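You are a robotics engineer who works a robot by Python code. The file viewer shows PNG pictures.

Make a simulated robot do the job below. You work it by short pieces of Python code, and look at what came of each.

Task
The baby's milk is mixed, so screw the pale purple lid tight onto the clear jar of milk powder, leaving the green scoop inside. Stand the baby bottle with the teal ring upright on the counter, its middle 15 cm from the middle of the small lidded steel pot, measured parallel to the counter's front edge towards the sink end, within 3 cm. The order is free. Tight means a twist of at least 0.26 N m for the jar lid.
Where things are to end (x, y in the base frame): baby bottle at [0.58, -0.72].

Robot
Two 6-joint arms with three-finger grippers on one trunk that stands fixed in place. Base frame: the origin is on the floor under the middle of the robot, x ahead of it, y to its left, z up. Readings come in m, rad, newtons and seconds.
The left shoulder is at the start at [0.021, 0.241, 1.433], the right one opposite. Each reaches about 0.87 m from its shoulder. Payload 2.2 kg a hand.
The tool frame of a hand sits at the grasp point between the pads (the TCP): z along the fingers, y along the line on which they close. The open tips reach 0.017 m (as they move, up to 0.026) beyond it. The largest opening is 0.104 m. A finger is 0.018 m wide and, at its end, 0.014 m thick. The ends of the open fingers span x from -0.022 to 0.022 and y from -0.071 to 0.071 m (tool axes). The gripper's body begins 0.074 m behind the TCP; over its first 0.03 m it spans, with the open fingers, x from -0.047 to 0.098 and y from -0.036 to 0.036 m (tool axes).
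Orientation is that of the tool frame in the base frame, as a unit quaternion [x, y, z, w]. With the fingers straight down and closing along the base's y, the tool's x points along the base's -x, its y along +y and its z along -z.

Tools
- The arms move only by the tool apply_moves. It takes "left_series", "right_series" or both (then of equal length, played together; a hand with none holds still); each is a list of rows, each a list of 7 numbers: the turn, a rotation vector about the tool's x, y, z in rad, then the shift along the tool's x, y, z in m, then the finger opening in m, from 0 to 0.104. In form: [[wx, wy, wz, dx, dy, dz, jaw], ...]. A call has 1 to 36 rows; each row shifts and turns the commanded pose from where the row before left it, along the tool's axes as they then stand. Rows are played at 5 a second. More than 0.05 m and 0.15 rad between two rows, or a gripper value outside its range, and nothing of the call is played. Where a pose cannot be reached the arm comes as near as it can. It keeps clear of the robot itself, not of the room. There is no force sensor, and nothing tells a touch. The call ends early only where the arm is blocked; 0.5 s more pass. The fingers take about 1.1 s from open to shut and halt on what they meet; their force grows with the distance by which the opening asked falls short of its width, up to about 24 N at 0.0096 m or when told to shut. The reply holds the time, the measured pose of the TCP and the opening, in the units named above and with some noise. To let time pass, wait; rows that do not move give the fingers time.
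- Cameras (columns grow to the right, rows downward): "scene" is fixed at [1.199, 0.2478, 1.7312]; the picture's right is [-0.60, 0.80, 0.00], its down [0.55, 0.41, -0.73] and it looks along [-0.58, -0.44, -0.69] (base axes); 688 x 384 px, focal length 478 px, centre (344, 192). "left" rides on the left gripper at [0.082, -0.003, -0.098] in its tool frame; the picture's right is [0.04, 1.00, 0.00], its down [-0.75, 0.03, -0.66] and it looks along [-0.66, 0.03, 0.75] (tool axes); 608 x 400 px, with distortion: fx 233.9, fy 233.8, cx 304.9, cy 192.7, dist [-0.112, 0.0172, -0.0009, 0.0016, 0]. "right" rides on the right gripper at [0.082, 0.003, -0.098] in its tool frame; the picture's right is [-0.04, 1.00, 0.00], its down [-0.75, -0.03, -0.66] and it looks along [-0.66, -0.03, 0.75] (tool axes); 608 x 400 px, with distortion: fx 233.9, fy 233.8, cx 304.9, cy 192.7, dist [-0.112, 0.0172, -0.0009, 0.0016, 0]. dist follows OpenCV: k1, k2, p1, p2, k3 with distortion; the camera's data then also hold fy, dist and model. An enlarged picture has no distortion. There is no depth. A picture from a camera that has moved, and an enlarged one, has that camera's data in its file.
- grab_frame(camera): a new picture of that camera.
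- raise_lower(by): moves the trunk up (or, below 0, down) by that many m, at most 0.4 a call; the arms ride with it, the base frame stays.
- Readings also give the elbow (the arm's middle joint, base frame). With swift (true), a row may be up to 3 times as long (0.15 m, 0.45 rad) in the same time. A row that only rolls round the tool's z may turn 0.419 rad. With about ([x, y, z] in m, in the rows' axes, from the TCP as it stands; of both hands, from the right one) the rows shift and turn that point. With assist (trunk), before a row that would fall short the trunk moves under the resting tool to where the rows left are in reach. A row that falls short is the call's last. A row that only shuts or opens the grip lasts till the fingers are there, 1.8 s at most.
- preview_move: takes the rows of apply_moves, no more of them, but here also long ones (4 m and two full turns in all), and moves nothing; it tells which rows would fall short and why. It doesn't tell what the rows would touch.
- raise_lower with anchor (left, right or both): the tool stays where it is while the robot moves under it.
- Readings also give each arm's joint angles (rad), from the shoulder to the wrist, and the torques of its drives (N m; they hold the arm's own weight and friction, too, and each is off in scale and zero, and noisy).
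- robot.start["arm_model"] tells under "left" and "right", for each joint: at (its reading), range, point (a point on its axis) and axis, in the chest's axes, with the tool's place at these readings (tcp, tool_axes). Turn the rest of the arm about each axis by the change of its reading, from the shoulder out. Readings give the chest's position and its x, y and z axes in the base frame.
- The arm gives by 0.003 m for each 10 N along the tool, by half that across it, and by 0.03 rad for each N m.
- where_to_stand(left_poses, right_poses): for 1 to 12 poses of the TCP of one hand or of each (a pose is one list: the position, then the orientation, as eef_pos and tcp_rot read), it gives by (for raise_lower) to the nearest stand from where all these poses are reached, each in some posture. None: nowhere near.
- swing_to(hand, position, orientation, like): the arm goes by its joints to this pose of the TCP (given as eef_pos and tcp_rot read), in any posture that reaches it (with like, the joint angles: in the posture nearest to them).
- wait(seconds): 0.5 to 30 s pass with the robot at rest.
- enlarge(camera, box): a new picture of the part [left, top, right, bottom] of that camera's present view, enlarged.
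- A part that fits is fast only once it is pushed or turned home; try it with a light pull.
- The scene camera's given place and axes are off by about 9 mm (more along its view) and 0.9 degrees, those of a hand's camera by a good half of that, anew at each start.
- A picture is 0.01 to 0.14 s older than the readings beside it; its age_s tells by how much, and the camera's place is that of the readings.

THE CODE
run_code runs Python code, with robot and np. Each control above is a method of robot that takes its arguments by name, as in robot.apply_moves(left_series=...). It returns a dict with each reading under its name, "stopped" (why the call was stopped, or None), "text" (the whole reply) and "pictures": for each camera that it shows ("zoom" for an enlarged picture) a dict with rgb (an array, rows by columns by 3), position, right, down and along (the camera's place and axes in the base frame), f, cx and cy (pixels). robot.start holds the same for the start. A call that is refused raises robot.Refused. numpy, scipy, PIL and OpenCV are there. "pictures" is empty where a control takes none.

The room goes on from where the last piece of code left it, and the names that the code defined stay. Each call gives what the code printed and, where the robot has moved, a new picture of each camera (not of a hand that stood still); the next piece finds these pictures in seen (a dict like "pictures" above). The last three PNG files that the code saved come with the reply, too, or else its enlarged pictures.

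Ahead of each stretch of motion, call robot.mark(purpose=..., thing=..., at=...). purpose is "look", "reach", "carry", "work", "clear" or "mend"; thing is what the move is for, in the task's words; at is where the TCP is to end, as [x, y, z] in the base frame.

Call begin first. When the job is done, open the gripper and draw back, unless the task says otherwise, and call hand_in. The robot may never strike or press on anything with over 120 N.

Request:
begin()

```text
The code runs in /workdir/runs/start0.
t: 0.0
left_eef_pos: [0.6148, 0.2397, 1.0714]
left_tcp_rot: [0.001, 1.0, 0.001, 0.0]
left_gripper_width: 0.1042
left_joint angles: [0.86, 0.0, 0.0, 0.974, 0.0, -1.831, 0.0]
left_joint torques: [12.15, 0.67, 0.95, 5.37, 0.19, 0.19, -0.03]
left_elbow: [0.2977, 0.2425, 1.2316]
right_eef_pos: [0.3504, -0.4328, 1.1784]
right_tcp_rot: [-0.001, 1.0, 0.001, 0.0]
right_gripper_width: 0.1041
right_joint angles: [-0.393, 2.004, 0.0, 2.096, 1.738, -1.016, 0.565]
right_joint torques: [11.76, 12.84, -0.72, -2.69, 0.17, 0.09, -0.07]
right_elbow: [0.1032, -0.5539, 1.556]
trunk travel left (down, up): [-0.625, 0.117]
chest position: [0.0016, -0.0003, 1.4326]
chest axes: [[1.0, 0.0002, -0.0032], [-0.0002, 1.0, 0.0001], [0.0032, -0.0001, 1.0]]
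at 0 s; pictures: scene, right, left
```

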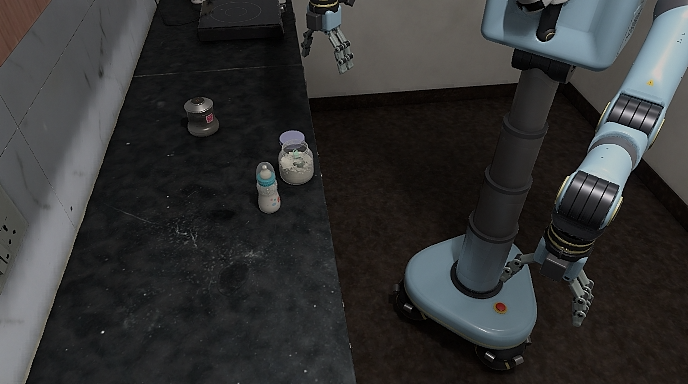

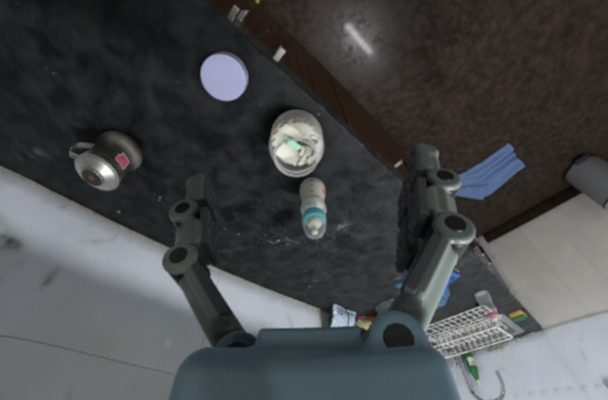

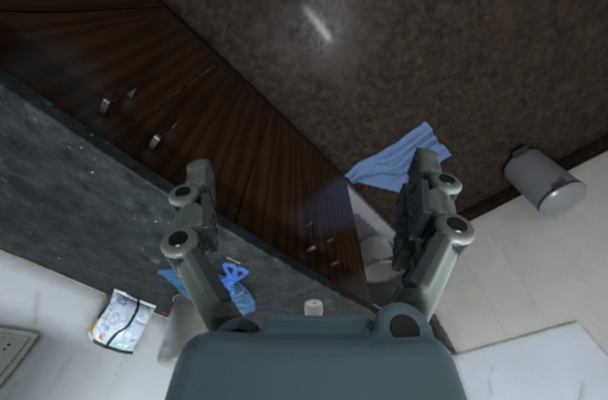

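```python
import json
s=robot.start
print(s.keys())
for k,v in s.items():
    if k not in('pictures',): print(k, v if k!='text' else '')
for c,p in s['pictures'].items():
    print(c,{k:(v if k!='rgb' else v.shape) for k,v in p.items()})
z=robot.enlarge(camera='scene',box=[230,110,345,225])
z2=robot.enlarge(camera='scene',box=[160,70,260,170])
z3=robot.enlarge(camera='right',box=[190,40,370,250])
for q in (z,z2,z3):
    print({k:(v if k!='rgb' else v.shape) for k,v in q['pictures']['zoom'].items()})
```

```text
dict_keys(['stopped', 'text', 't', 'left_eef_pos', 'left_tcp_rot', 'left_gripper_width', 'left_joint angles', 'left_joint torques', 'left_elbow', 'right_eef_pos', 'right_tcp_rot', 'right_gripper_width', 'right_joint angles', 'right_joint torques', 'right_elbow', 'trunk travel left (down, up)', 'chest position', 'chest axes', 'pictures', 'arm_model'])
stopped None
text 
t 0.0
left_eef_pos [0.6148, 0.2397, 1.0714]
left_tcp_rot [0.001, 1.0, 0.001, 0.0]
left_gripper_width 0.1042
left_joint angles [0.86, 0.0, 0.0, 0.974, 0.0, -1.831, 0.0]
left_joint torques [12.15, 0.67, 0.95, 5.37, 0.19, 0.19, -0.03]
left_elbow [0.2977, 0.2425, 1.2316]
right_eef_pos [0.3504, -0.4328, 1.1784]
right_tcp_rot [-0.001, 1.0, 0.001, 0.0]
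right_gripper_width 0.1041
right_joint angles [-0.393, 2.004, 0.0, 2.096, 1.738, -1.016, 0.565]
right_joint torques [11.76, 12.84, -0.72, -2.69, 0.17, 0.09, -0.07]
right_elbow [0.1032, -0.5539, 1.556]
trunk travel left (down, up) [-0.625, 0.117]
chest position [0.0016, -0.0003, 1.4326]
chest axes [[1.0, 0.0002, -0.0032], [-0.0002, 1.0, 0.0001], [0.0032, -0.0001, 1.0]]
arm_model {'left': {'at': [0.86045, -0.00017, 0.0, 0.97337, -0.00035, -1.83102, 0.0], 'range': [[-1.15192, 2.96706], [-0.40143, 2.56563], [0.0, 0.0], [0.03491, 2.51327], [-2.86234, 2.86234], [-2.00713, 2.00713], [-3.00197, 3.00197]], 'point': [[0.0194, 0.1704, 0.0002], [0.0194, 0.2414, 0.0002], [0.0975, 0.2414, -0.0669], [0.2995, 0.2413, -0.2004], [0.4053, 0.2413, -0.2034], [0.6133, 0.2413, -0.1473], [0.6135, 0.2413, -0.2023]], 'axis': [[0.0, -1.0, 0.0001], [0.6518, 0.0001, 0.7584], [0.0, 0.0, 0.0], [-0.0001, -1.0, 0.0002], [-0.9655, 0.0001, -0.2604], [0.0, -1.0, 0.0], [-0.0033, 0.0, 1.0]], 'slides': [False, False, False, False, False, False, False], 'tcp': [0.614, 0.2413, -0.3595], 'tool_axes': [[-1.0, 0.0001, -0.0033], [0.0001, 1.0, 0.0], [0.0033, 0.0, -1.0]]}, 'right': {'at': [-0.39305, 2.00294, 0.0, 2.09649, 1.73765, -1.01508, 0.56514], 'range': [[-1.15192, 2.96706], [-0.40143, 2.56563], [0.0, 0.0], [0.03491, 2.51327], [-2.86234, 2.86234], [-2.00713, 2.00713], [-3.00197, 3.00197]], 'point': [[0.0194, -0.17, 0.0003], [0.0194, -0.241, 0.0003], [0.0359, -0.3345, 0.0401], [0.1025, -0.5526, 0.1215], [0.1937, -0.5303, 0.0726], [0.3485, -0.4322, -0.0406], [0.3487, -0.4322, -0.0956]], 'axis': [[0.0, -1.0, 0.0001], [-0.9239, 0.0, 0.3826], [0.0, 0.0, 0.0], [0.3475, 0.4189, 0.8389], [0.7187, 0.4556, -0.5252], [0.5362, -0.8441, 0.0015], [0.0031, 0.0002, -1.0]], 'slides': [False, False, False, False, False, False, False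], 'tcp': [0.3492, -0.4321, -0.2527], 'tool_axes': [[-1.0, -0.0009, -0.0031], [-0.0009, 1.0, 0.0002], [0.0031, 0.0002, -1.0]]}}
scene {'position': array([1.199 , 0.2478, 1.7312]), 'right': array([-0.6039,  0.7971,  0.    ]), 'down': array([ 0.5462,  0.4138, -0.7283]), 'along': array([-0.5805, -0.4398, -0.6852]), 'f': 478.0, 'cx': 344.0, 'cy': 192.0, 'age_s': 0.109, 'rgb': (384, 688, 3)}
right {'position': array([ 0.2683, -0.4289,  1.2762]), 'right': array([ 3.990e-02,  9.992e-01, -2.000e-04]), 'down': array([ 0.7542, -0.03  ,  0.656 ]), 'along': array([ 0.6554, -0.0263, -0.7548]), 'f': 233.9, 'cx': 304.9, 'cy': 192.7, 'fy': 233.8, 'dist': array([-0.112 ,  0.0172, -0.0009,  0.0016,  0.    ]), 'model': 'radial', 'age_s': 0.123, 'rgb': (400, 608, 3)}
left {'position': array([0.5332, 0.238 , 1.1676]), 'right': array([-3.960e-02,  9.992e-01,  7.000e-04]), 'down': array([0.753 , 0.0294, 0.6574]), 'along': array([ 0.6568,  0.0266, -0.7536]), 'f': 233.9, 'cx': 304.9, 'cy': 192.7, 'fy': 233.8, 'dist': array([-0.112 ,  0.0172, -0.0009,  0.0016,  0.    ]), 'model': 'radial', 'age_s': 0.125, 'rgb': (400, 608, 3)}
{'position': array([1.199 , 0.2478, 1.7312]), 'right': array([-0.6039,  0.7971,  0.    ]), 'down': array([ 0.5462,  0.4138, -0.7283]), 'along': array([-0.5805, -0.4398, -0.6852]), 'f': 1596.0, 'cx': 532.7, 'cy': 273.8, 'age_s': 0.109, 'rgb': (384, 688, 3)}
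{'position': array([1.199 , 0.2478, 1.7312]), 'right': array([-0.6039,  0.7971,  0.    ]), 'down': array([ 0.5462,  0.4138, -0.7283]), 'along': array([-0.5805, -0.4398, -0.6852]), 'f': 1835.4, 'cx': 858.6, 'cy': 468.5, 'age_s': 0.109, 'rgb': (384, 688, 3)}
{'position': array([ 0.2683, -0.4289,  1.2762]), 'right': array([ 3.990e-02,  9.992e-01, -2.000e-04]), 'down': array([ 0.7542, -0.03  ,  0.656 ]), 'along': array([ 0.6554, -0.0263, -0.7548]), 'f': 412.4, 'cx': 353.5, 'cy': 291.7, 'age_s': 0.123, 'rgb': (397, 608, 3)}
at 0 s; pictures: 002_zoom.png, 003_zoom.png, 004_zoom.png
```

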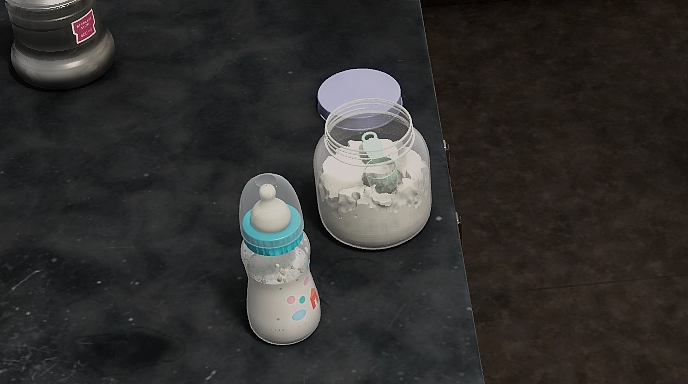

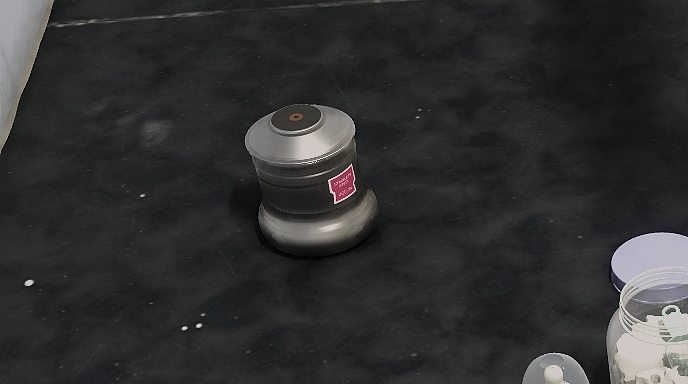

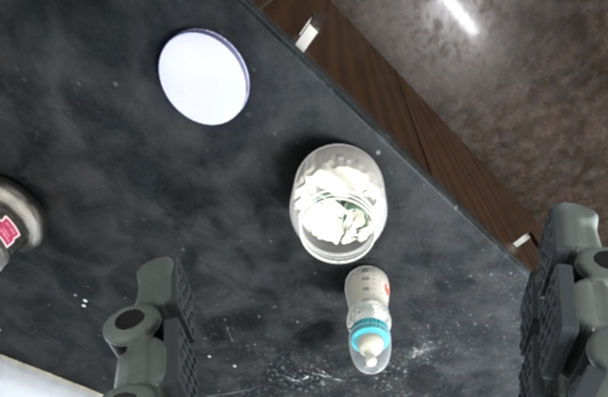

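```python
import cv2
from PIL import Image
from scipy.spatial.transform import Rotation as R
def ray(p,u,v):
    x=(u-p['cx'])/p['f']; y=(v-p['cy'])/p.get('fy',p['f'])
    if p.get('dist') is not None:
        K=np.array([[p['f'],0,p['cx']],[0,p['fy'],p['cy']],[0,0,1]])
        x,y=cv2.undistortPointsIter(np.array([[[u,v]]],float),K,np.array(p['dist'],float),None,None,(3,100,1e-9))[0,0]
    d=np.array(p['right'])*x+np.array(p['down'])*y+np.array(p['along'])
    return np.array(p['position'],float),d/np.linalg.norm(d)
def onz(p,u,v,z):
    o,d=ray(p,u,v); return o+d*(z-o[2])/d[2]
def tri(*obs):
    A=np.zeros((3,3));b=np.zeros(3);rs=[]
    for p,u,v in obs:
        o,d=ray(p,u,v);M=np.eye(3)-np.outer(d,d);A+=M;b+=M@o;rs.append((M,o))
    X=np.linalg.solve(A,b);return X,[float(np.linalg.norm(M@(X-o))) for M,o in rs]
def proj(p,X):
    X=np.atleast_2d(X)-np.array(p['position']);c=np.stack([X@np.array(p['right']),X@np.array(p['down']),X@np.array(p['along'])],1)
    x=c[:,0]/c[:,2];y=c[:,1]/c[:,2]
    if p.get('dist') is not None:
        k1,k2,p1,p2,k3=p['dist'];r2=x*x+y*y;f=1+k1*r2+k2*r2*r2+k3*r2**3
        x,y=x*f+2*p1*x*y+p2*(r2+2*x*x),y*f+p1*(r2+2*y*y)+2*p2*x*y
    return np.stack([p['f']*x+p['cx'],p.get('fy',p['f'])*y+p['cy']],1)
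def zoom(cam,box):
    return robot.enlarge(camera=cam,box=box)['pictures']['zoom']
def save(p,name,sc=2,gamma=1.0):
    a=p['rgb'] if isinstance(p,dict) else p
    a=(255*(np.asarray(a)/255.)**gamma).astype(np.uint8)
    Image.fromarray(a).resize((int(a.shape[1]*sc),int(a.shape[0]*sc)),Image.LANCZOS).save(name)
sj=zoom('scene',[236,125,351,189]); save(sj,'a.png')
rj=zoom('right',[245,105,355,180]); save(rj,'b.png')
rl=zoom('right',[170,40,280,115]); save(rl,'c.png')
```

```text
at 0 s; pictures: a.png, b.png, c.png
```

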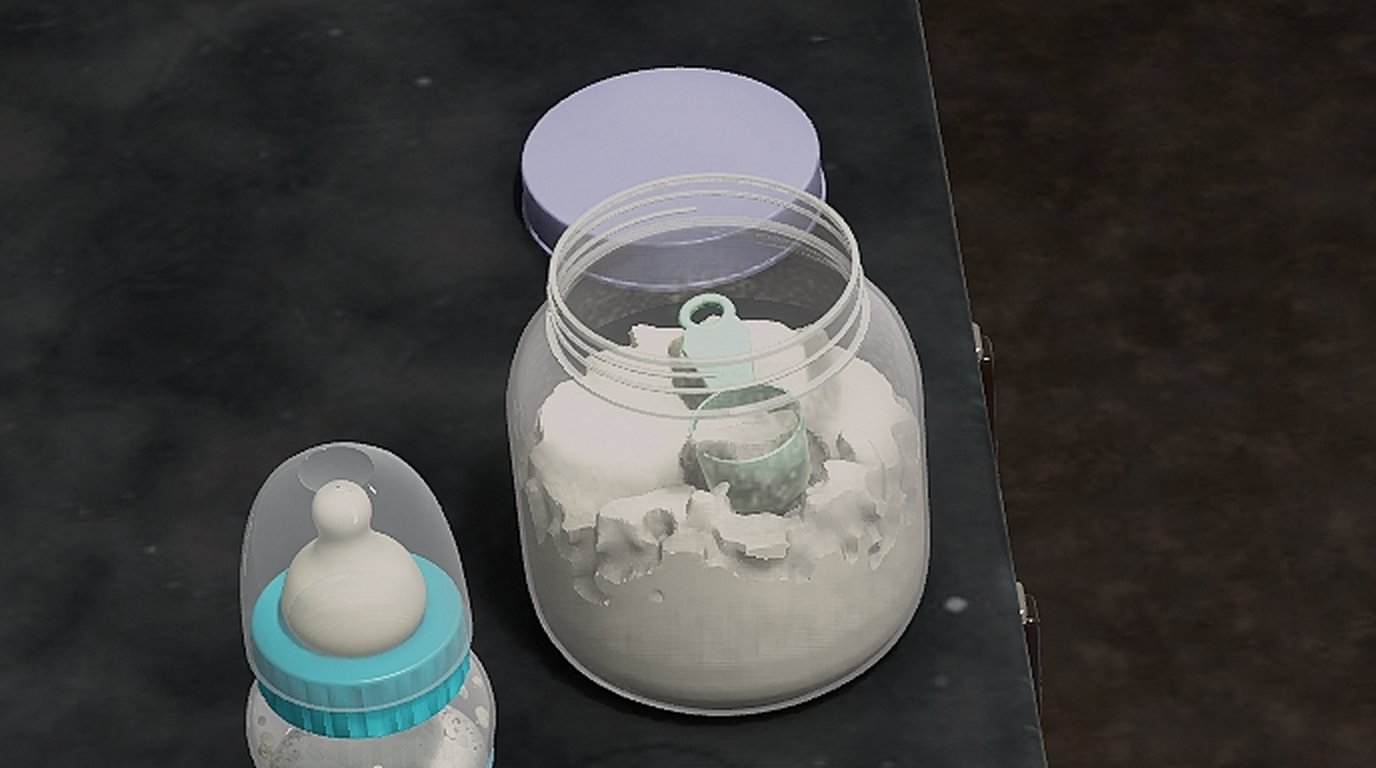

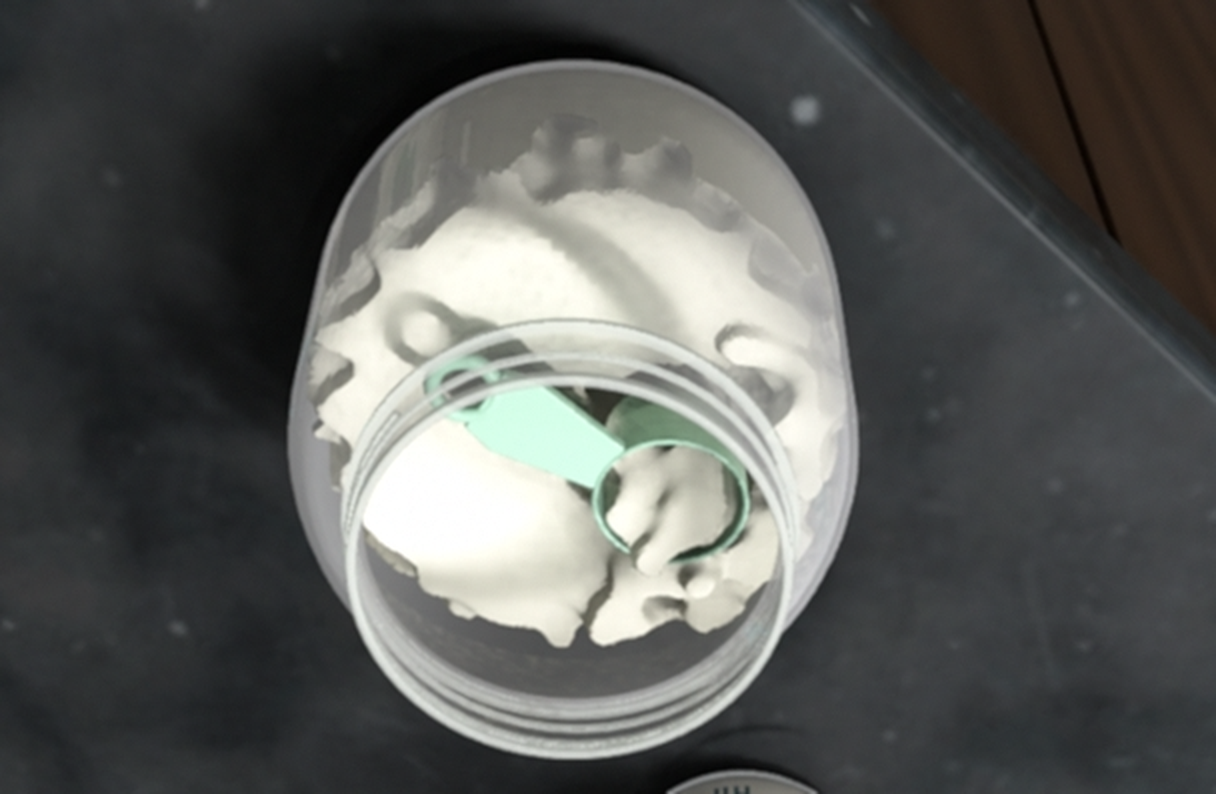

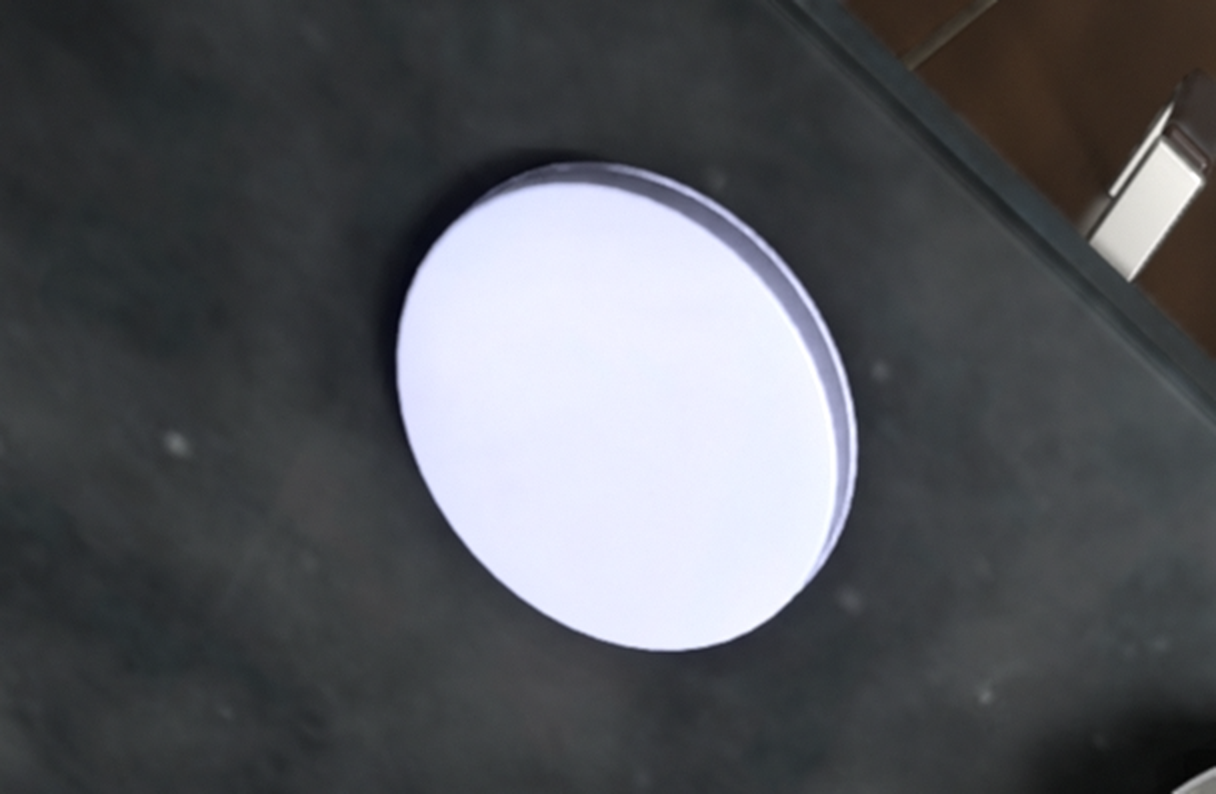

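```python
print('speck',tri((sj,956/2,604/2),(rj,805/2,110/2)))
print('ring',tri((sj,708/2,314/2),(rj,462/2,388/2)))
print('lid',tri((sj,671/2,156/2),(rl,617/2,416/2)))
print('rim',tri((sj,705/2,270/2),(rj,570/2,566/2)))
print('speck2',tri((sj,423/2,81/2),(rl,177/2,443/2)))
S0=robot.start['pictures']['scene'];R0=robot.start['pictures']['right'];L0=robot.start['pictures']['left']
sb=zoom('scene',[212,155,327,219]); save(sb,'a.png')
rb=zoom('right',[260,172,370,247]); save(rb,'b.png')
rp=zoom('right',[50,120,170,205]); save(rp,'c.png',gamma=0.7)
```

```text
speck (array([ 0.4461821 , -0.41428045,  0.85263261]), [0.005175101066179273, 0.005175101066179243])
ring (array([ 0.46215833, -0.47263069,  0.92008947]), [0.0037886092807598343, 0.003788609280759751])
lid (array([ 0.36557088, -0.57597816,  0.8601912 ]), [0.0037026032299087314, 0.0037026032299087566])
rim (array([ 0.47836383, -0.45553382,  0.95048622]), [0.004483074458594849, 0.00448307445859506])
speck2 (array([ 0.3687067 , -0.6630361 ,  0.84758038]), [0.0018274762577854965, 0.0018274762577855925])
at 0 s; pictures: a.png, b.png, c.png
```

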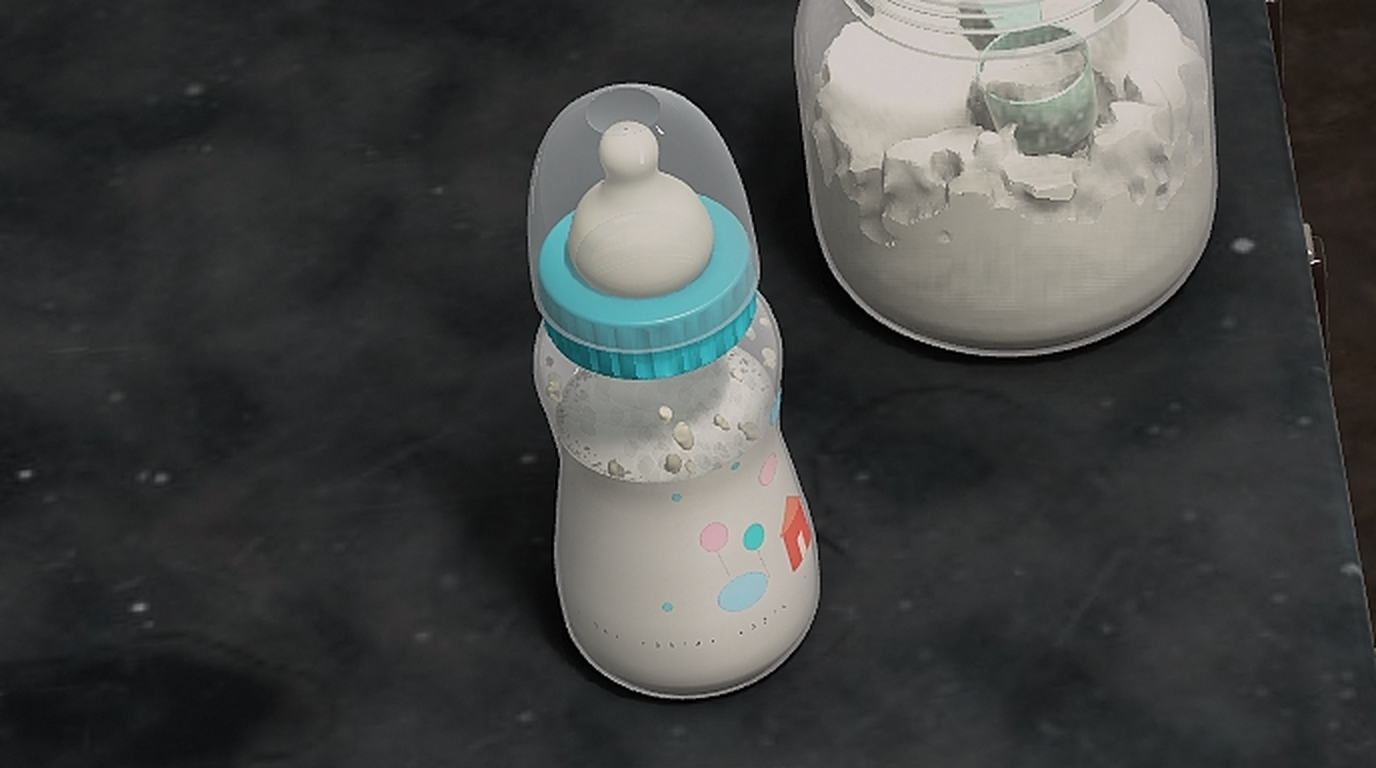

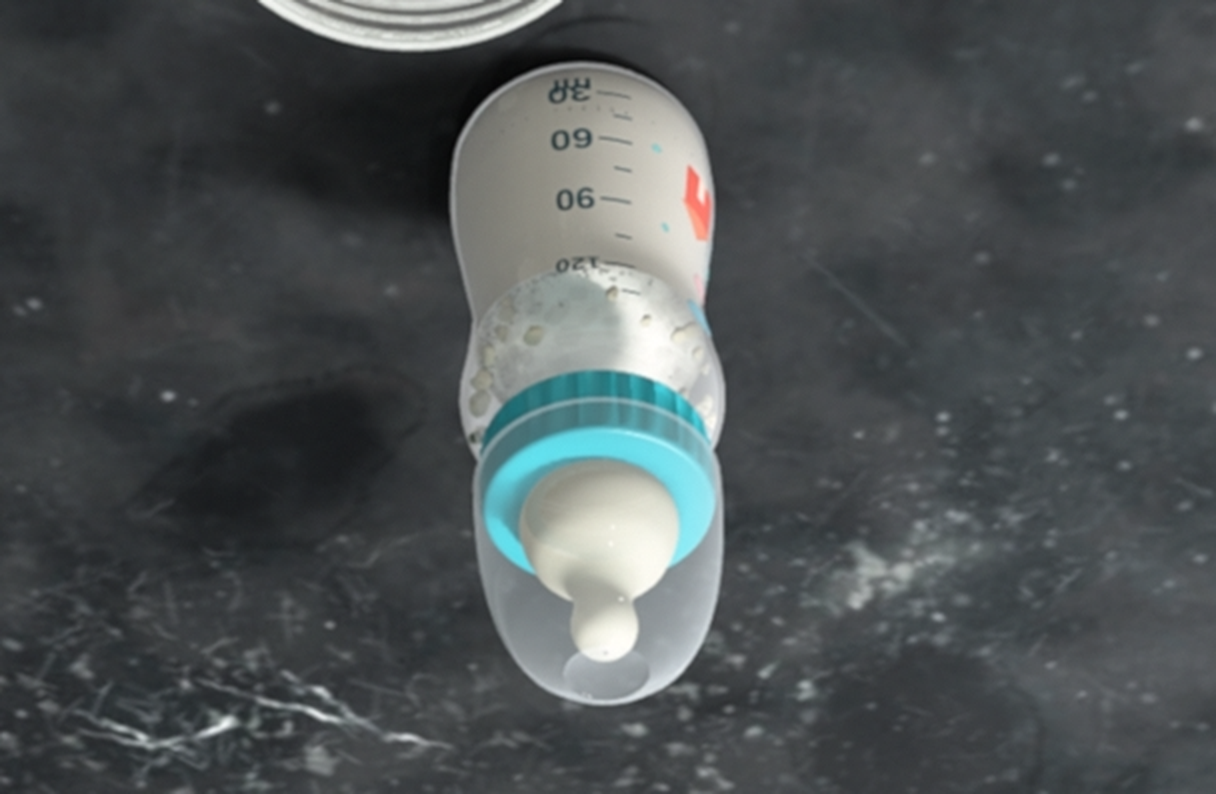

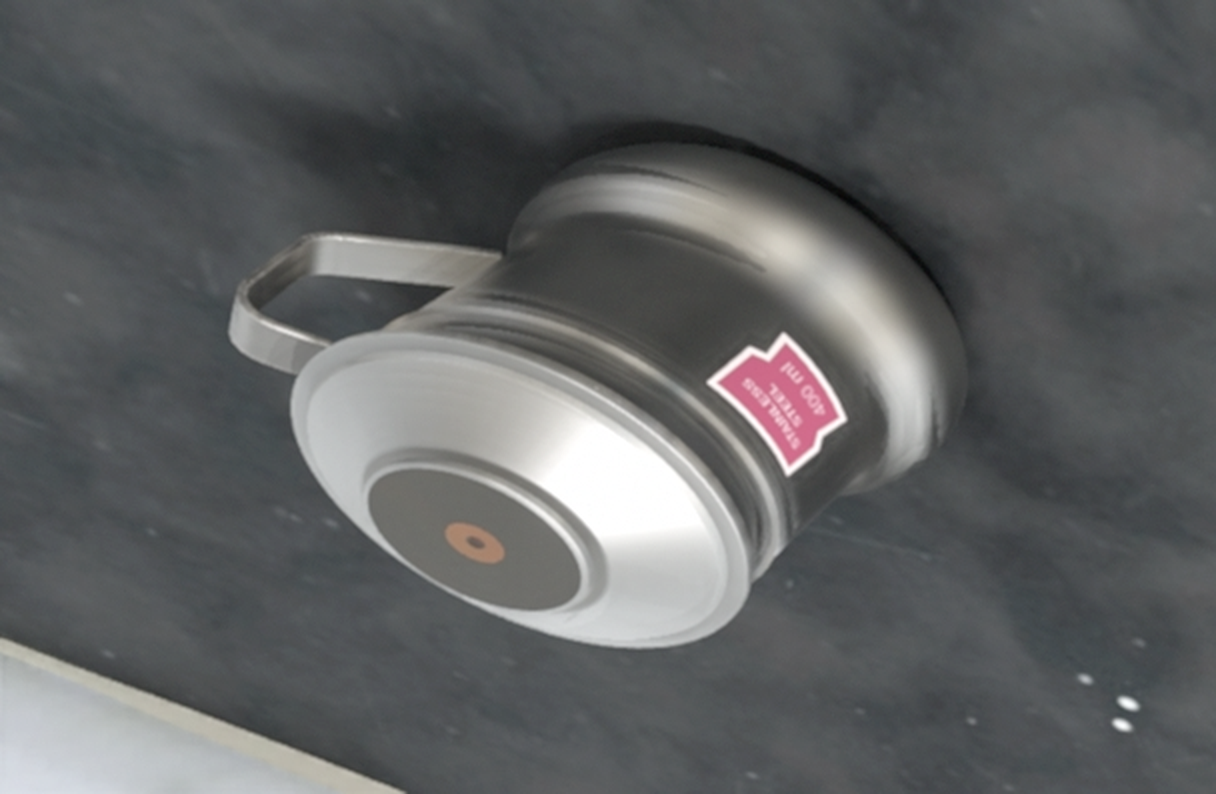

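```python
sp=z2['pictures']['zoom']
print('teat',tri((sb,625/2,130/2),(rb,605/2,652/2)))
print('captop',tri((sb,622/2,111/2),(rb,606/2,676/2)))
print('pot',tri((sp,296,117),(rp,475/2,543/2)))
print('s1',tri((sp,185,328),(rp,1122/2,724/2)))
print('s2',tri((sp,199,326),(rp,1128/2,703/2)))
print('s3',tri((sp,203,315),(rp,1085/2,679/2)))
print('s4',tri((sb,139/2,607/2),(rb,167/2,396/2)))
print('s5',tri((sb,1352/2,570/2),(rb,1194/2,124/2)))
for zc in (0.85,):
  print([onz(S0,u,v,zc).round(3) for u,v in [(296,30),(310,108),(327,210),(355,380)]])
  print([onz(rj,u/2,v/2,zc).round(3) for u,v in [(830,0),(1216,350)]],[onz(rl,u/2,v/2,zc).round(3) for u,v in [(805,0),(1216,385)]])
  print([onz(S0,u,v,zc).round(3) for u,v in [(157,0),(134,75),(80,230),(27,380)]])
save(S0,'a.png',2,0.7); save(R0,'b.png',2,0.7)
```

```text
teat (array([ 0.61835524, -0.42660265,  0.99621406]), [0.0032277898621339333, 0.0032277898621339085])
captop (array([ 0.61859887, -0.42650868,  1.00138256]), [0.003126330988143916, 0.003126330988144054])
pot (array([ 0.48995916, -0.83653343,  0.95939021]), [0.0027309633771047323, 0.002730963377104471])
s1 (array([ 0.64165134, -0.81647677,  0.85652735]), [0.001675853194651692, 0.0016758531946517287])
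s2 (array([ 0.63330178, -0.8108    ,  0.8559232 ]), [0.0017389209949454797, 0.0017389209949453702])
s3 (array([ 0.62280528, -0.81947357,  0.85584498]), [0.0018285632004289402, 0.0018285632004289044])
s4 (array([ 0.68782089, -0.52832705,  0.85708971]), [0.0018874595664956468, 0.0018874595664955653])
s5 (array([ 0.56372085, -0.30131758,  0.90899372]), [0.007484582364249328, 0.007484582364249448])
[array([-0.218, -1.079,  0.85 ]), array([ 0.197, -0.652,  0.85 ]), array([ 0.533, -0.312,  0.85 ]), array([0.855, 0.013, 0.85 ])]
[array([ 0.425, -0.405,  0.85 ]), array([ 0.495, -0.33 ,  0.85 ])] [array([ 0.305, -0.527,  0.85 ]), array([ 0.365, -0.464,  0.85 ])]
[array([-0.066, -1.812,  0.85 ]), array([ 0.419, -1.301,  0.85 ]), array([ 0.958, -0.757,  0.85 ]), array([ 1.231, -0.483,  0.85 ])]
at 0 s; pictures: a.png, b.png
```

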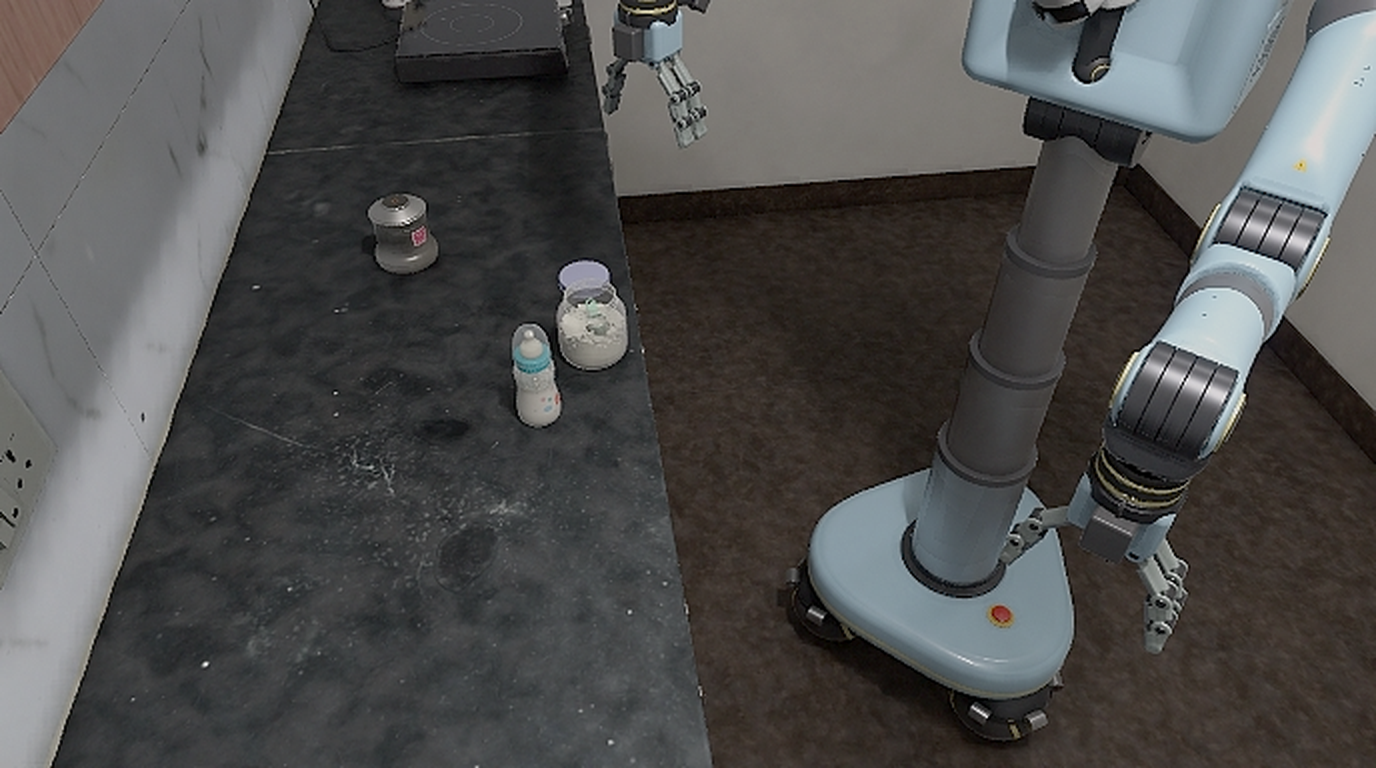

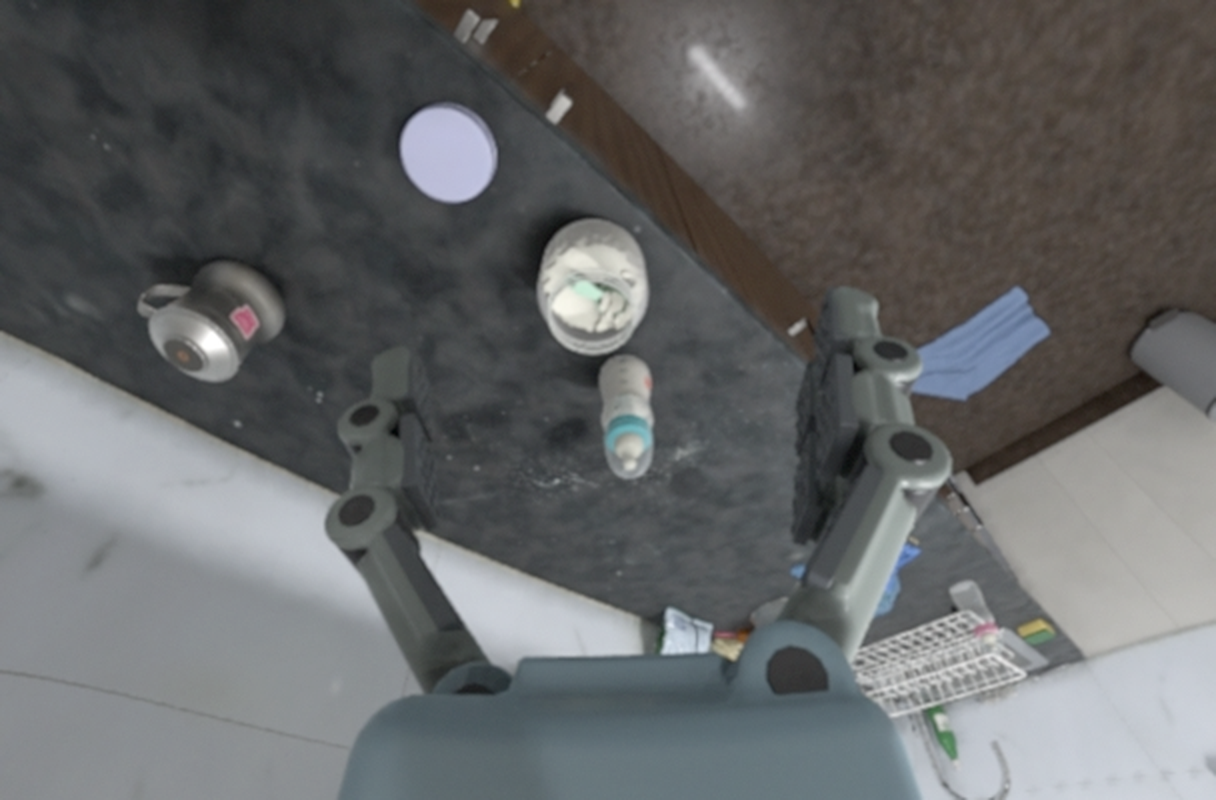

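```python
def Rzx(z,x):
    z=np.array(z,float);z/=np.linalg.norm(z);x=np.array(x,float);x-=z*(x@z);x/=np.linalg.norm(x);return R.from_matrix(np.stack([x,np.cross(z,x),z],1))
def side(az,pitch,up=True):
    a=np.radians(az);p=np.radians(pitch)
    z=[np.cos(a)*np.cos(p),np.sin(a)*np.cos(p),-np.sin(p)]
    return Rzx(z,[0,0,1] if up else [0,0,-1])
def down(az): # tool x points at azimuth az
    a=np.radians(az);return Rzx([0,0,-1],[np.cos(a),np.sin(a),0])
def P(p,r): return [float(a) for a in p]+[float(a) for a in r.as_quat()]
for pos in ([0.478,-0.455,0.9],[0.6,-0.33,0.9],[0.66,-0.27,0.9],[0.7,-0.225,0.9],[0.75,-0.17,0.9]):
    for az in (-45,-70,-90):
        try:
            r=robot.where_to_stand(left_poses=[P(pos,side(az,10))]); print(pos,az,r['text'])
        except Exception as e: print(e)
    print('right',robot.where_to_stand(right_poses=[P([pos[0],pos[1],0.96],down(180))])['text'])
```

```text
[0.478, -0.455, 0.9] -45 by: None
[0.478, -0.455, 0.9] -70 by: None
[0.478, -0.455, 0.9] -90 by: None
right by: -0.1
[0.6, -0.33, 0.9] -45 by: None
[0.6, -0.33, 0.9] -70 by: None
[0.6, -0.33, 0.9] -90 by: None
right by: -0.1
[0.66, -0.27, 0.9] -45 by: None
[0.66, -0.27, 0.9] -70 by: None
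[0.66, -0.27, 0.9] -90 by: None
right by: None
[0.7, -0.225, 0.9] -45 by: None
[0.7, -0.225, 0.9] -70 by: None
[0.7, -0.225, 0.9] -90 by: None
right by: None
[0.75, -0.17, 0.9] -45 by: None
[0.75, -0.17, 0.9] -70 by: None
[0.75, -0.17, 0.9] -90 by: None
right by: None
at 0 s; pictures: scene
```

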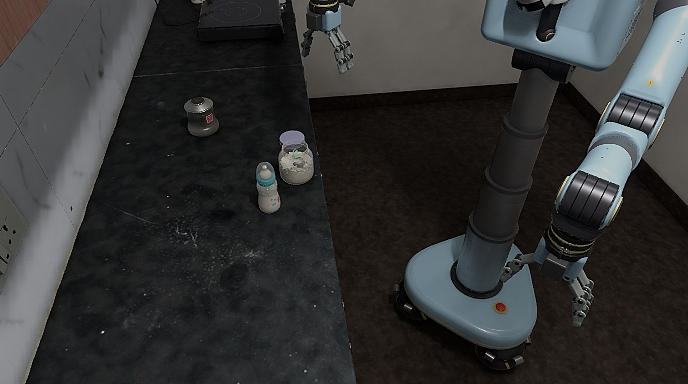

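```python
from scipy.optimize import least_squares
AM=robot.start['arm_model']
def fk(hand,q,chest=np.array([0.0016,-0.0003,1.4326]),pts=False):
    m=AM[hand];T=np.eye(4);ps=[]
    for i in range(7):
        a=np.array(m['axis'][i]);p=np.array(m['point'][i]);ps.append(T[:3,:3]@p+T[:3,3]+chest)
        if np.linalg.norm(a)<.5: continue
        Rm=R.from_rotvec(a/np.linalg.norm(a)*(q[i]-m['at'][i])).as_matrix();A=np.eye(4);A[:3,:3]=Rm;A[:3,3]=p-Rm@p;T=T@A
    pos=T[:3,:3]@np.array(m['tcp'])+T[:3,3]+chest;rot=R.from_matrix(T[:3,:3]@np.array(m['tool_axes']).T)
    return (pos,rot,ps) if pts else (pos,rot)
IDX=[0,1,3,4,5,6]
def ik(hand,pos,rot,q0,cz=1.4326):
    rg=np.array(AM[hand]['range'])[IDX];ch=np.array([0.0016,-0.0003,cz])
    def f(x):
        q=np.zeros(7);q[IDX]=x;p,r=fk(hand,q,ch);return np.r_[p-pos,0.2*(r*rot.inv()).as_rotvec()]
    x0=np.clip(np.array(q0)[IDX],rg[:,0]+1e-3,rg[:,1]-1e-3)
    s=least_squares(f,x0,bounds=(rg[:,0],rg[:,1]));q=np.zeros(7);q[IDX]=s.x;return q,np.linalg.norm(s.fun)
def allik(hand,pos,rot,cz=1.4326,n=30):
    rg=np.array(AM[hand]['range']);out=[];rs=np.random.RandomState(0)
    for i in range(n):
        q,e=ik(hand,np.array(pos),rot,rs.uniform(rg[:,0],rg[:,1]),cz)
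        if e<1e-3 and not any(np.abs(q-o).max()<0.05 for o in out): out.append(q)
    return out
np.set_printoptions(precision=4,suppress=True,linewidth=160)
q0=np.array(robot.start['right_joint angles'])
for cz in (1.4326,1.33,1.25):
    print('cz',cz)
    for nm,pos,rot in [('lid',[0.366,-0.576,0.87],down(180)),('jar',[0.478,-0.455,0.965],down(180)),('bot',[0.618,-0.427,0.925],side(-30,30)),('tgt',[0.58,-0.72,0.925],side(-40,30))]:
        for q in allik('right',pos,rot,cz,16): print(nm,q.round(2),fk('right',q,np.array([0,0,cz]),True)[2][3].round(2))
r=robot.grab_frame(camera='scene');print(r.keys());print(r['text'])
```

```text
cz 1.4326
lid [ 0.12  0.71  0.    1.1   0.73 -1.34 -0.31] [ 0.08 -0.46  1.18]
jar [ 0.39  0.48  0.    1.28  0.45 -1.7  -0.13] [ 0.16 -0.4   1.16]
bot [0.32 0.18 0.   1.05 2.49 0.52 0.98] [ 0.15 -0.3   1.12]
bot [ 0.32  0.18  0.    1.05 -0.65 -0.52 -2.16] [ 0.15 -0.3   1.12]
cz 1.33
lid [ 0.02  0.92  0.    1.42  0.92 -1.5  -0.12] [ 0.05 -0.51  1.12]
jar [ 0.45  0.56  0.    1.49  0.54 -1.95 -0.05] [ 0.17 -0.42  1.08]
bot [0.28 0.23 0.   1.43 2.76 0.81 0.7 ] [ 0.14 -0.32  1.02]
bot [ 0.28  0.23  0.    1.43 -0.38 -0.81 -2.44] [ 0.14 -0.32  1.02]
tgt [ 0.45  0.67  0.    0.83  0.06 -0.45 -2.51] [ 0.16 -0.45  1.1 ]
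cz 1.25
lid [-0.01  1.12  0.    1.57  1.12 -1.56  0.  ] [ 0.05 -0.55  1.1 ]
jar [-0.88  2.53  0.    1.57  2.53 -0.69  0.  ] [ 0.26 -0.44  1.41]
bot [0.32 0.26 0.   1.62 2.86 1.03 0.59] [ 0.15 -0.33  0.94]
bot [ 0.31  0.27  0.    1.62 -0.27 -1.03 -2.55] [ 0.15 -0.33  0.94]
tgt [ 0.4   0.78  0.    1.1   0.17 -0.68 -2.52] [ 0.14 -0.48  1.04]
dict_keys(['stopped', 'text', 'taken', 'pictures'])
taken
at 0 s; pictures: none, as the robot has not moved
```

```python
from scipy.spatial.transform import Slerp
from scipy.interpolate import PchipInterpolator
cmd={'p':np.array(robot.start['right_eef_pos']),'r':R.from_quat(robot.start['right_tcp_rot']),'j':0.104}
last=robot.start; LOG=[]
def rows_from(poses):
    p,r=cmd['p'].copy(),cmd['r'];rows=[]
    for P_,R_,j in poses:
        rows.append([float(a) for a in np.r_[(r.inv()*R_).as_rotvec(),r.inv().apply(np.array(P_)-p),j]]);p,r=np.array(P_),R_
    return rows
def ease(n,a=0.3):
    t=(np.arange(n)+.5)/n;v=np.minimum(1,np.minimum(t,1-t)/a) if a>0 else np.ones(n);return np.cumsum(v)/v.sum()
def path(wps,n,a=0.25):
    # wps: (t,pos,rot,jaw) with t in 0..1 ; starts at the commanded pose
    ts=[0]+[w[0] for w in wps];ps=[cmd['p']]+[np.array(w[1],float) for w in wps];rs=[cmd['r']]+[w[2] for w in wps];js=[cmd['j']]+[w[3] for w in wps]
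    f=PchipInterpolator(ts,np.array(ps));sl=Slerp(ts,R.concatenate(rs));s=np.clip(ease(n,a),0,1)
    return [(f(t),sl(t),float(np.interp(t,ts,js))) for t in s]
def check(poses,cz=None):
    rows=np.array(rows_from(poses));print('rows',len(rows),'max turn %.3f shift %.3f'%(np.linalg.norm(rows[:,:3],axis=1).max(),np.linalg.norm(rows[:,3:6],axis=1).max()))
    print(robot.preview_move(right_series=rows.tolist())['text'])
def show(r):
    rr=R.from_quat(r['right_tcp_rot']);x=rr.apply([1,0,0])
    print('t',r['t'],'pos',r['right_eef_pos'],'dp',(np.array(r['right_eef_pos'])-cmd['p']).round(4),'drot',(rr*cmd['r'].inv()).as_rotvec().round(4),'az %.1f'%np.degrees(np.arctan2(x[1],x[0])),'w',r['right_gripper_width'],'stopped',r['stopped'])
    print('   q',r['right_joint angles'],'tau',r['right_joint torques'],'chest',r['chest position'])
def go(poses):
    global last
    r=robot.apply_moves(right_series=rows_from(poses));cmd['p'],cmd['r'],cmd['j']=np.array(poses[-1][0]),poses[-1][1],poses[-1][2];last=r;LOG.append(r);show(r);return r
ps=path([(1,[0.36,-0.545,1.04],down(265),0.104)],14)
check(ps)
robot.mark(purpose='reach',thing='pale purple lid',at=[0.362,-0.573,0.876])
r1=go(ps);print(r1['text'])
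```

```text
rows 14 max turn 0.140 shift 0.017
every row is in reach
t 3.8 pos [0.3593, -0.5443, 1.0399] dp [-0.0007  0.0007 -0.0001] drot [-0.0028  0.0001 -0.0033] az -95.2 w 0.1041 stopped None
   q [-0.918, 2.056, 0.0, 1.669, 1.93, -0.611, -1.326] tau [14.1, 10.45, -0.03, -3.5, 0.04, -0.07, -0.03] chest [0.0017, -0.0003, 1.4326]
t: 3.8
left_eef_pos: [0.6148, 0.2395, 1.0712]
left_tcp_rot: [0.001, 1.0, 0.001, 0.0]
left_gripper_width: 0.1042
left_joint angles: [0.86, 0.0, 0.0, 0.974, 0.0, -1.831, 0.0]
left_joint torques: [12.7, 1.06, 0.86, 5.35, 0.21, 0.19, -0.01]
left_elbow: [0.2984, 0.2414, 1.2325]
right_eef_pos: [0.3593, -0.5443, 1.0399]
right_tcp_rot: [-0.674, 0.738, -0.001, -0.001]
right_gripper_width: 0.1041
right_joint angles: [-0.918, 2.056, 0.0, 1.669, 1.93, -0.611, -1.326]
right_joint torques: [14.1, 10.45, -0.03, -3.5, 0.04, -0.07, -0.03]
right_elbow: [0.1659, -0.5444, 1.5056]
right joints allow a turn about the tool's z of: [4.363, -1.571]
trunk travel left (down, up): [-0.625, 0.117]
chest position: [0.0017, -0.0003, 1.4326]
chest axes: [[1.0, 0.0, -0.0033], [0.0, 1.0, 0.0002], [0.0033, -0.0002, 1.0]]
at 4 s; pictures: scene, right
```

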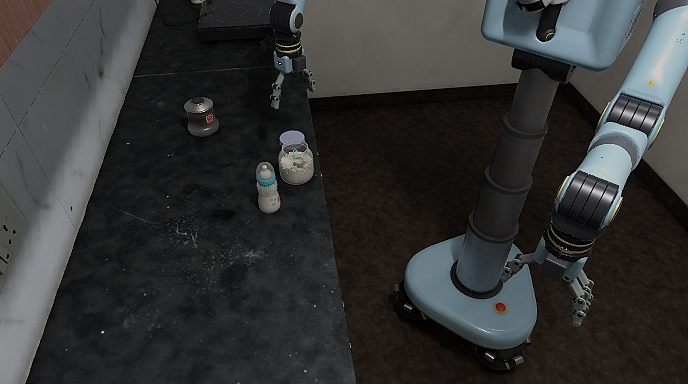

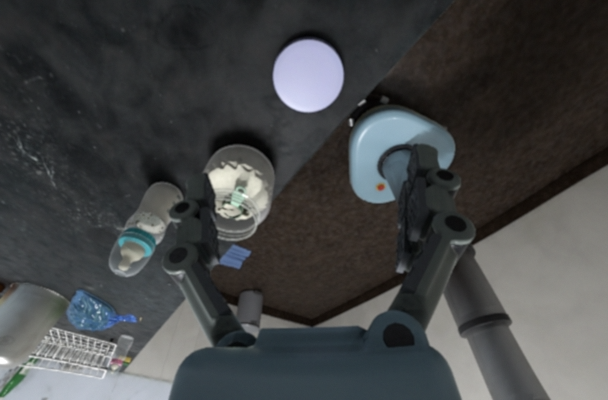

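```python
R1=seen['right'];S1=seen['scene']
qB=np.array(r1['right_joint angles'])
print(fk('right',qB)[0], r1['right_eef_pos'])
qA=np.array([0.12,0.71,0,1.1,0.73,-1.34,-0.31])
for cz in (1.4326,1.38,1.33,1.28,1.23,1.18):
    print('cz',cz)
    for nm,pos,rot in [('lid',[0.362,-0.573,0.875],down(300)),('over',[0.475,-0.452,1.01],down(300)),('jar',[0.475,-0.452,0.962],down(300))]:
        q,e=ik('right',np.array(pos),rot,qB,cz);q2,e2=ik('right',np.array(pos),rot,qA,cz)
        print(' ',nm,q.round(2),'%.3f'%e,'|',q2.round(2),'%.3f'%e2)
r1l=zoom('right',[250,30,370,120]); save(r1l,'a.png',2,0.8)
r1j=zoom('right',[100,135,290,285]); save(r1j,'b.png',2,0.8)
s1h=zoom('scene',[235,50,350,114]); save(s1h,'c.png',2,0.8)
```

```text
[ 0.36   -0.5447  1.041 ] [0.3593, -0.5443, 1.0399]
cz 1.4326
  lid [-1.15  1.98  0.    1.63  1.73 -0.26 -1.84] 0.100 | [ 0.1   0.72  0.    1.14  0.74 -1.35 -2.38] 0.000
  over [-1.15  2.56  0.    1.56  2.56 -0.37 -2.09] 0.029 | [ 0.39  0.52  0.    1.41  0.49 -1.82 -2.18] 0.000
  jar [-1.15  2.51  0.    1.63  2.35 -0.26 -1.93] 0.068 | [ 0.38  0.48  0.    1.29  0.44 -1.7  -2.22] 0.000
cz 1.38
  lid [-1.15  2.06  0.    1.59  1.96 -0.32 -1.99] 0.055 | [ 0.04  0.83  0.    1.32  0.83 -1.44 -2.28] 0.000
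  over [-1.1   2.57  0.    1.51  2.64 -0.51 -2.18] 0.004 | [ 0.44  0.56  0.    1.5   0.54 -1.95 -2.14] 0.000
  jar [-1.15  2.56  0.    1.55  2.57 -0.38 -2.11] 0.025 | [ 0.4   0.52  0.    1.42  0.5  -1.83 -2.17] 0.000
cz 1.33
  lid [-1.15  2.13  0.    1.53  2.2  -0.41 -2.17] 0.014 | [-0.    0.94  0.    1.45  0.94 -1.5  -2.19] 0.000
  over [-0.97  2.55  0.    1.56  2.56 -0.61 -2.1 ] 0.000 | [ 0.47  0.62  0.    1.58  0.64 -2.01 -2.08] 0.009
  jar [-1.1   2.57  0.    1.51  2.64 -0.52 -2.17] 0.003 | [ 0.44  0.56  0.    1.5   0.55 -1.95 -2.13] 0.000
cz 1.28
  lid [-1.    2.08  0.    1.55  2.1  -0.58 -2.12] 0.000 | [-0.03  1.07  0.    1.55  1.07 -1.53 -2.11] 0.000
  over [-0.84  2.53  0.    1.6   2.51 -0.71 -2.07] 0.000 | [ 0.47  0.72  0.    1.67  0.8  -2.01 -2.  ] 0.026
  jar [-0.96  2.55  0.    1.56  2.55 -0.62 -2.1 ] 0.000 | [ 0.47  0.63  0.    1.59  0.65 -2.01 -2.08] 0.010
cz 1.23
  lid [-0.74  1.93  0.    1.63  1.87 -0.81 -2.01] 0.000 | [-0.06  1.21  0.    1.63  1.21 -1.54 -2.04] 0.000
  over [-0.72  2.52  0.    1.61  2.49 -0.82 -2.06] 0.000 | [ 0.5   0.82  0.    1.74  0.95 -2.01 -1.92] 0.040
  jar [-0.83  2.52  0.    1.6   2.51 -0.72 -2.07] 0.000 | [ 0.48  0.73  0.    1.68  0.8  -2.01 -1.99] 0.027
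cz 1.18
  lid [-0.43  1.75  0.    1.69  1.69 -1.12 -1.97] 0.000 | [-0.1   1.4   0.    1.69  1.39 -1.49 -1.98] 0.000
  over [-0.61  2.52  0.    1.61  2.51 -0.93 -2.07] 0.000 | [ 0.55  0.91  0.    1.79  1.09 -2.01 -1.85] 0.053
  jar [-0.71  2.52  0.    1.61  2.49 -0.82 -2.06] 0.000 | [ 0.5   0.83  0.    1.75  0.96 -2.01 -1.91] 0.041
at 4 s; pictures: a.png, b.png, c.png
```

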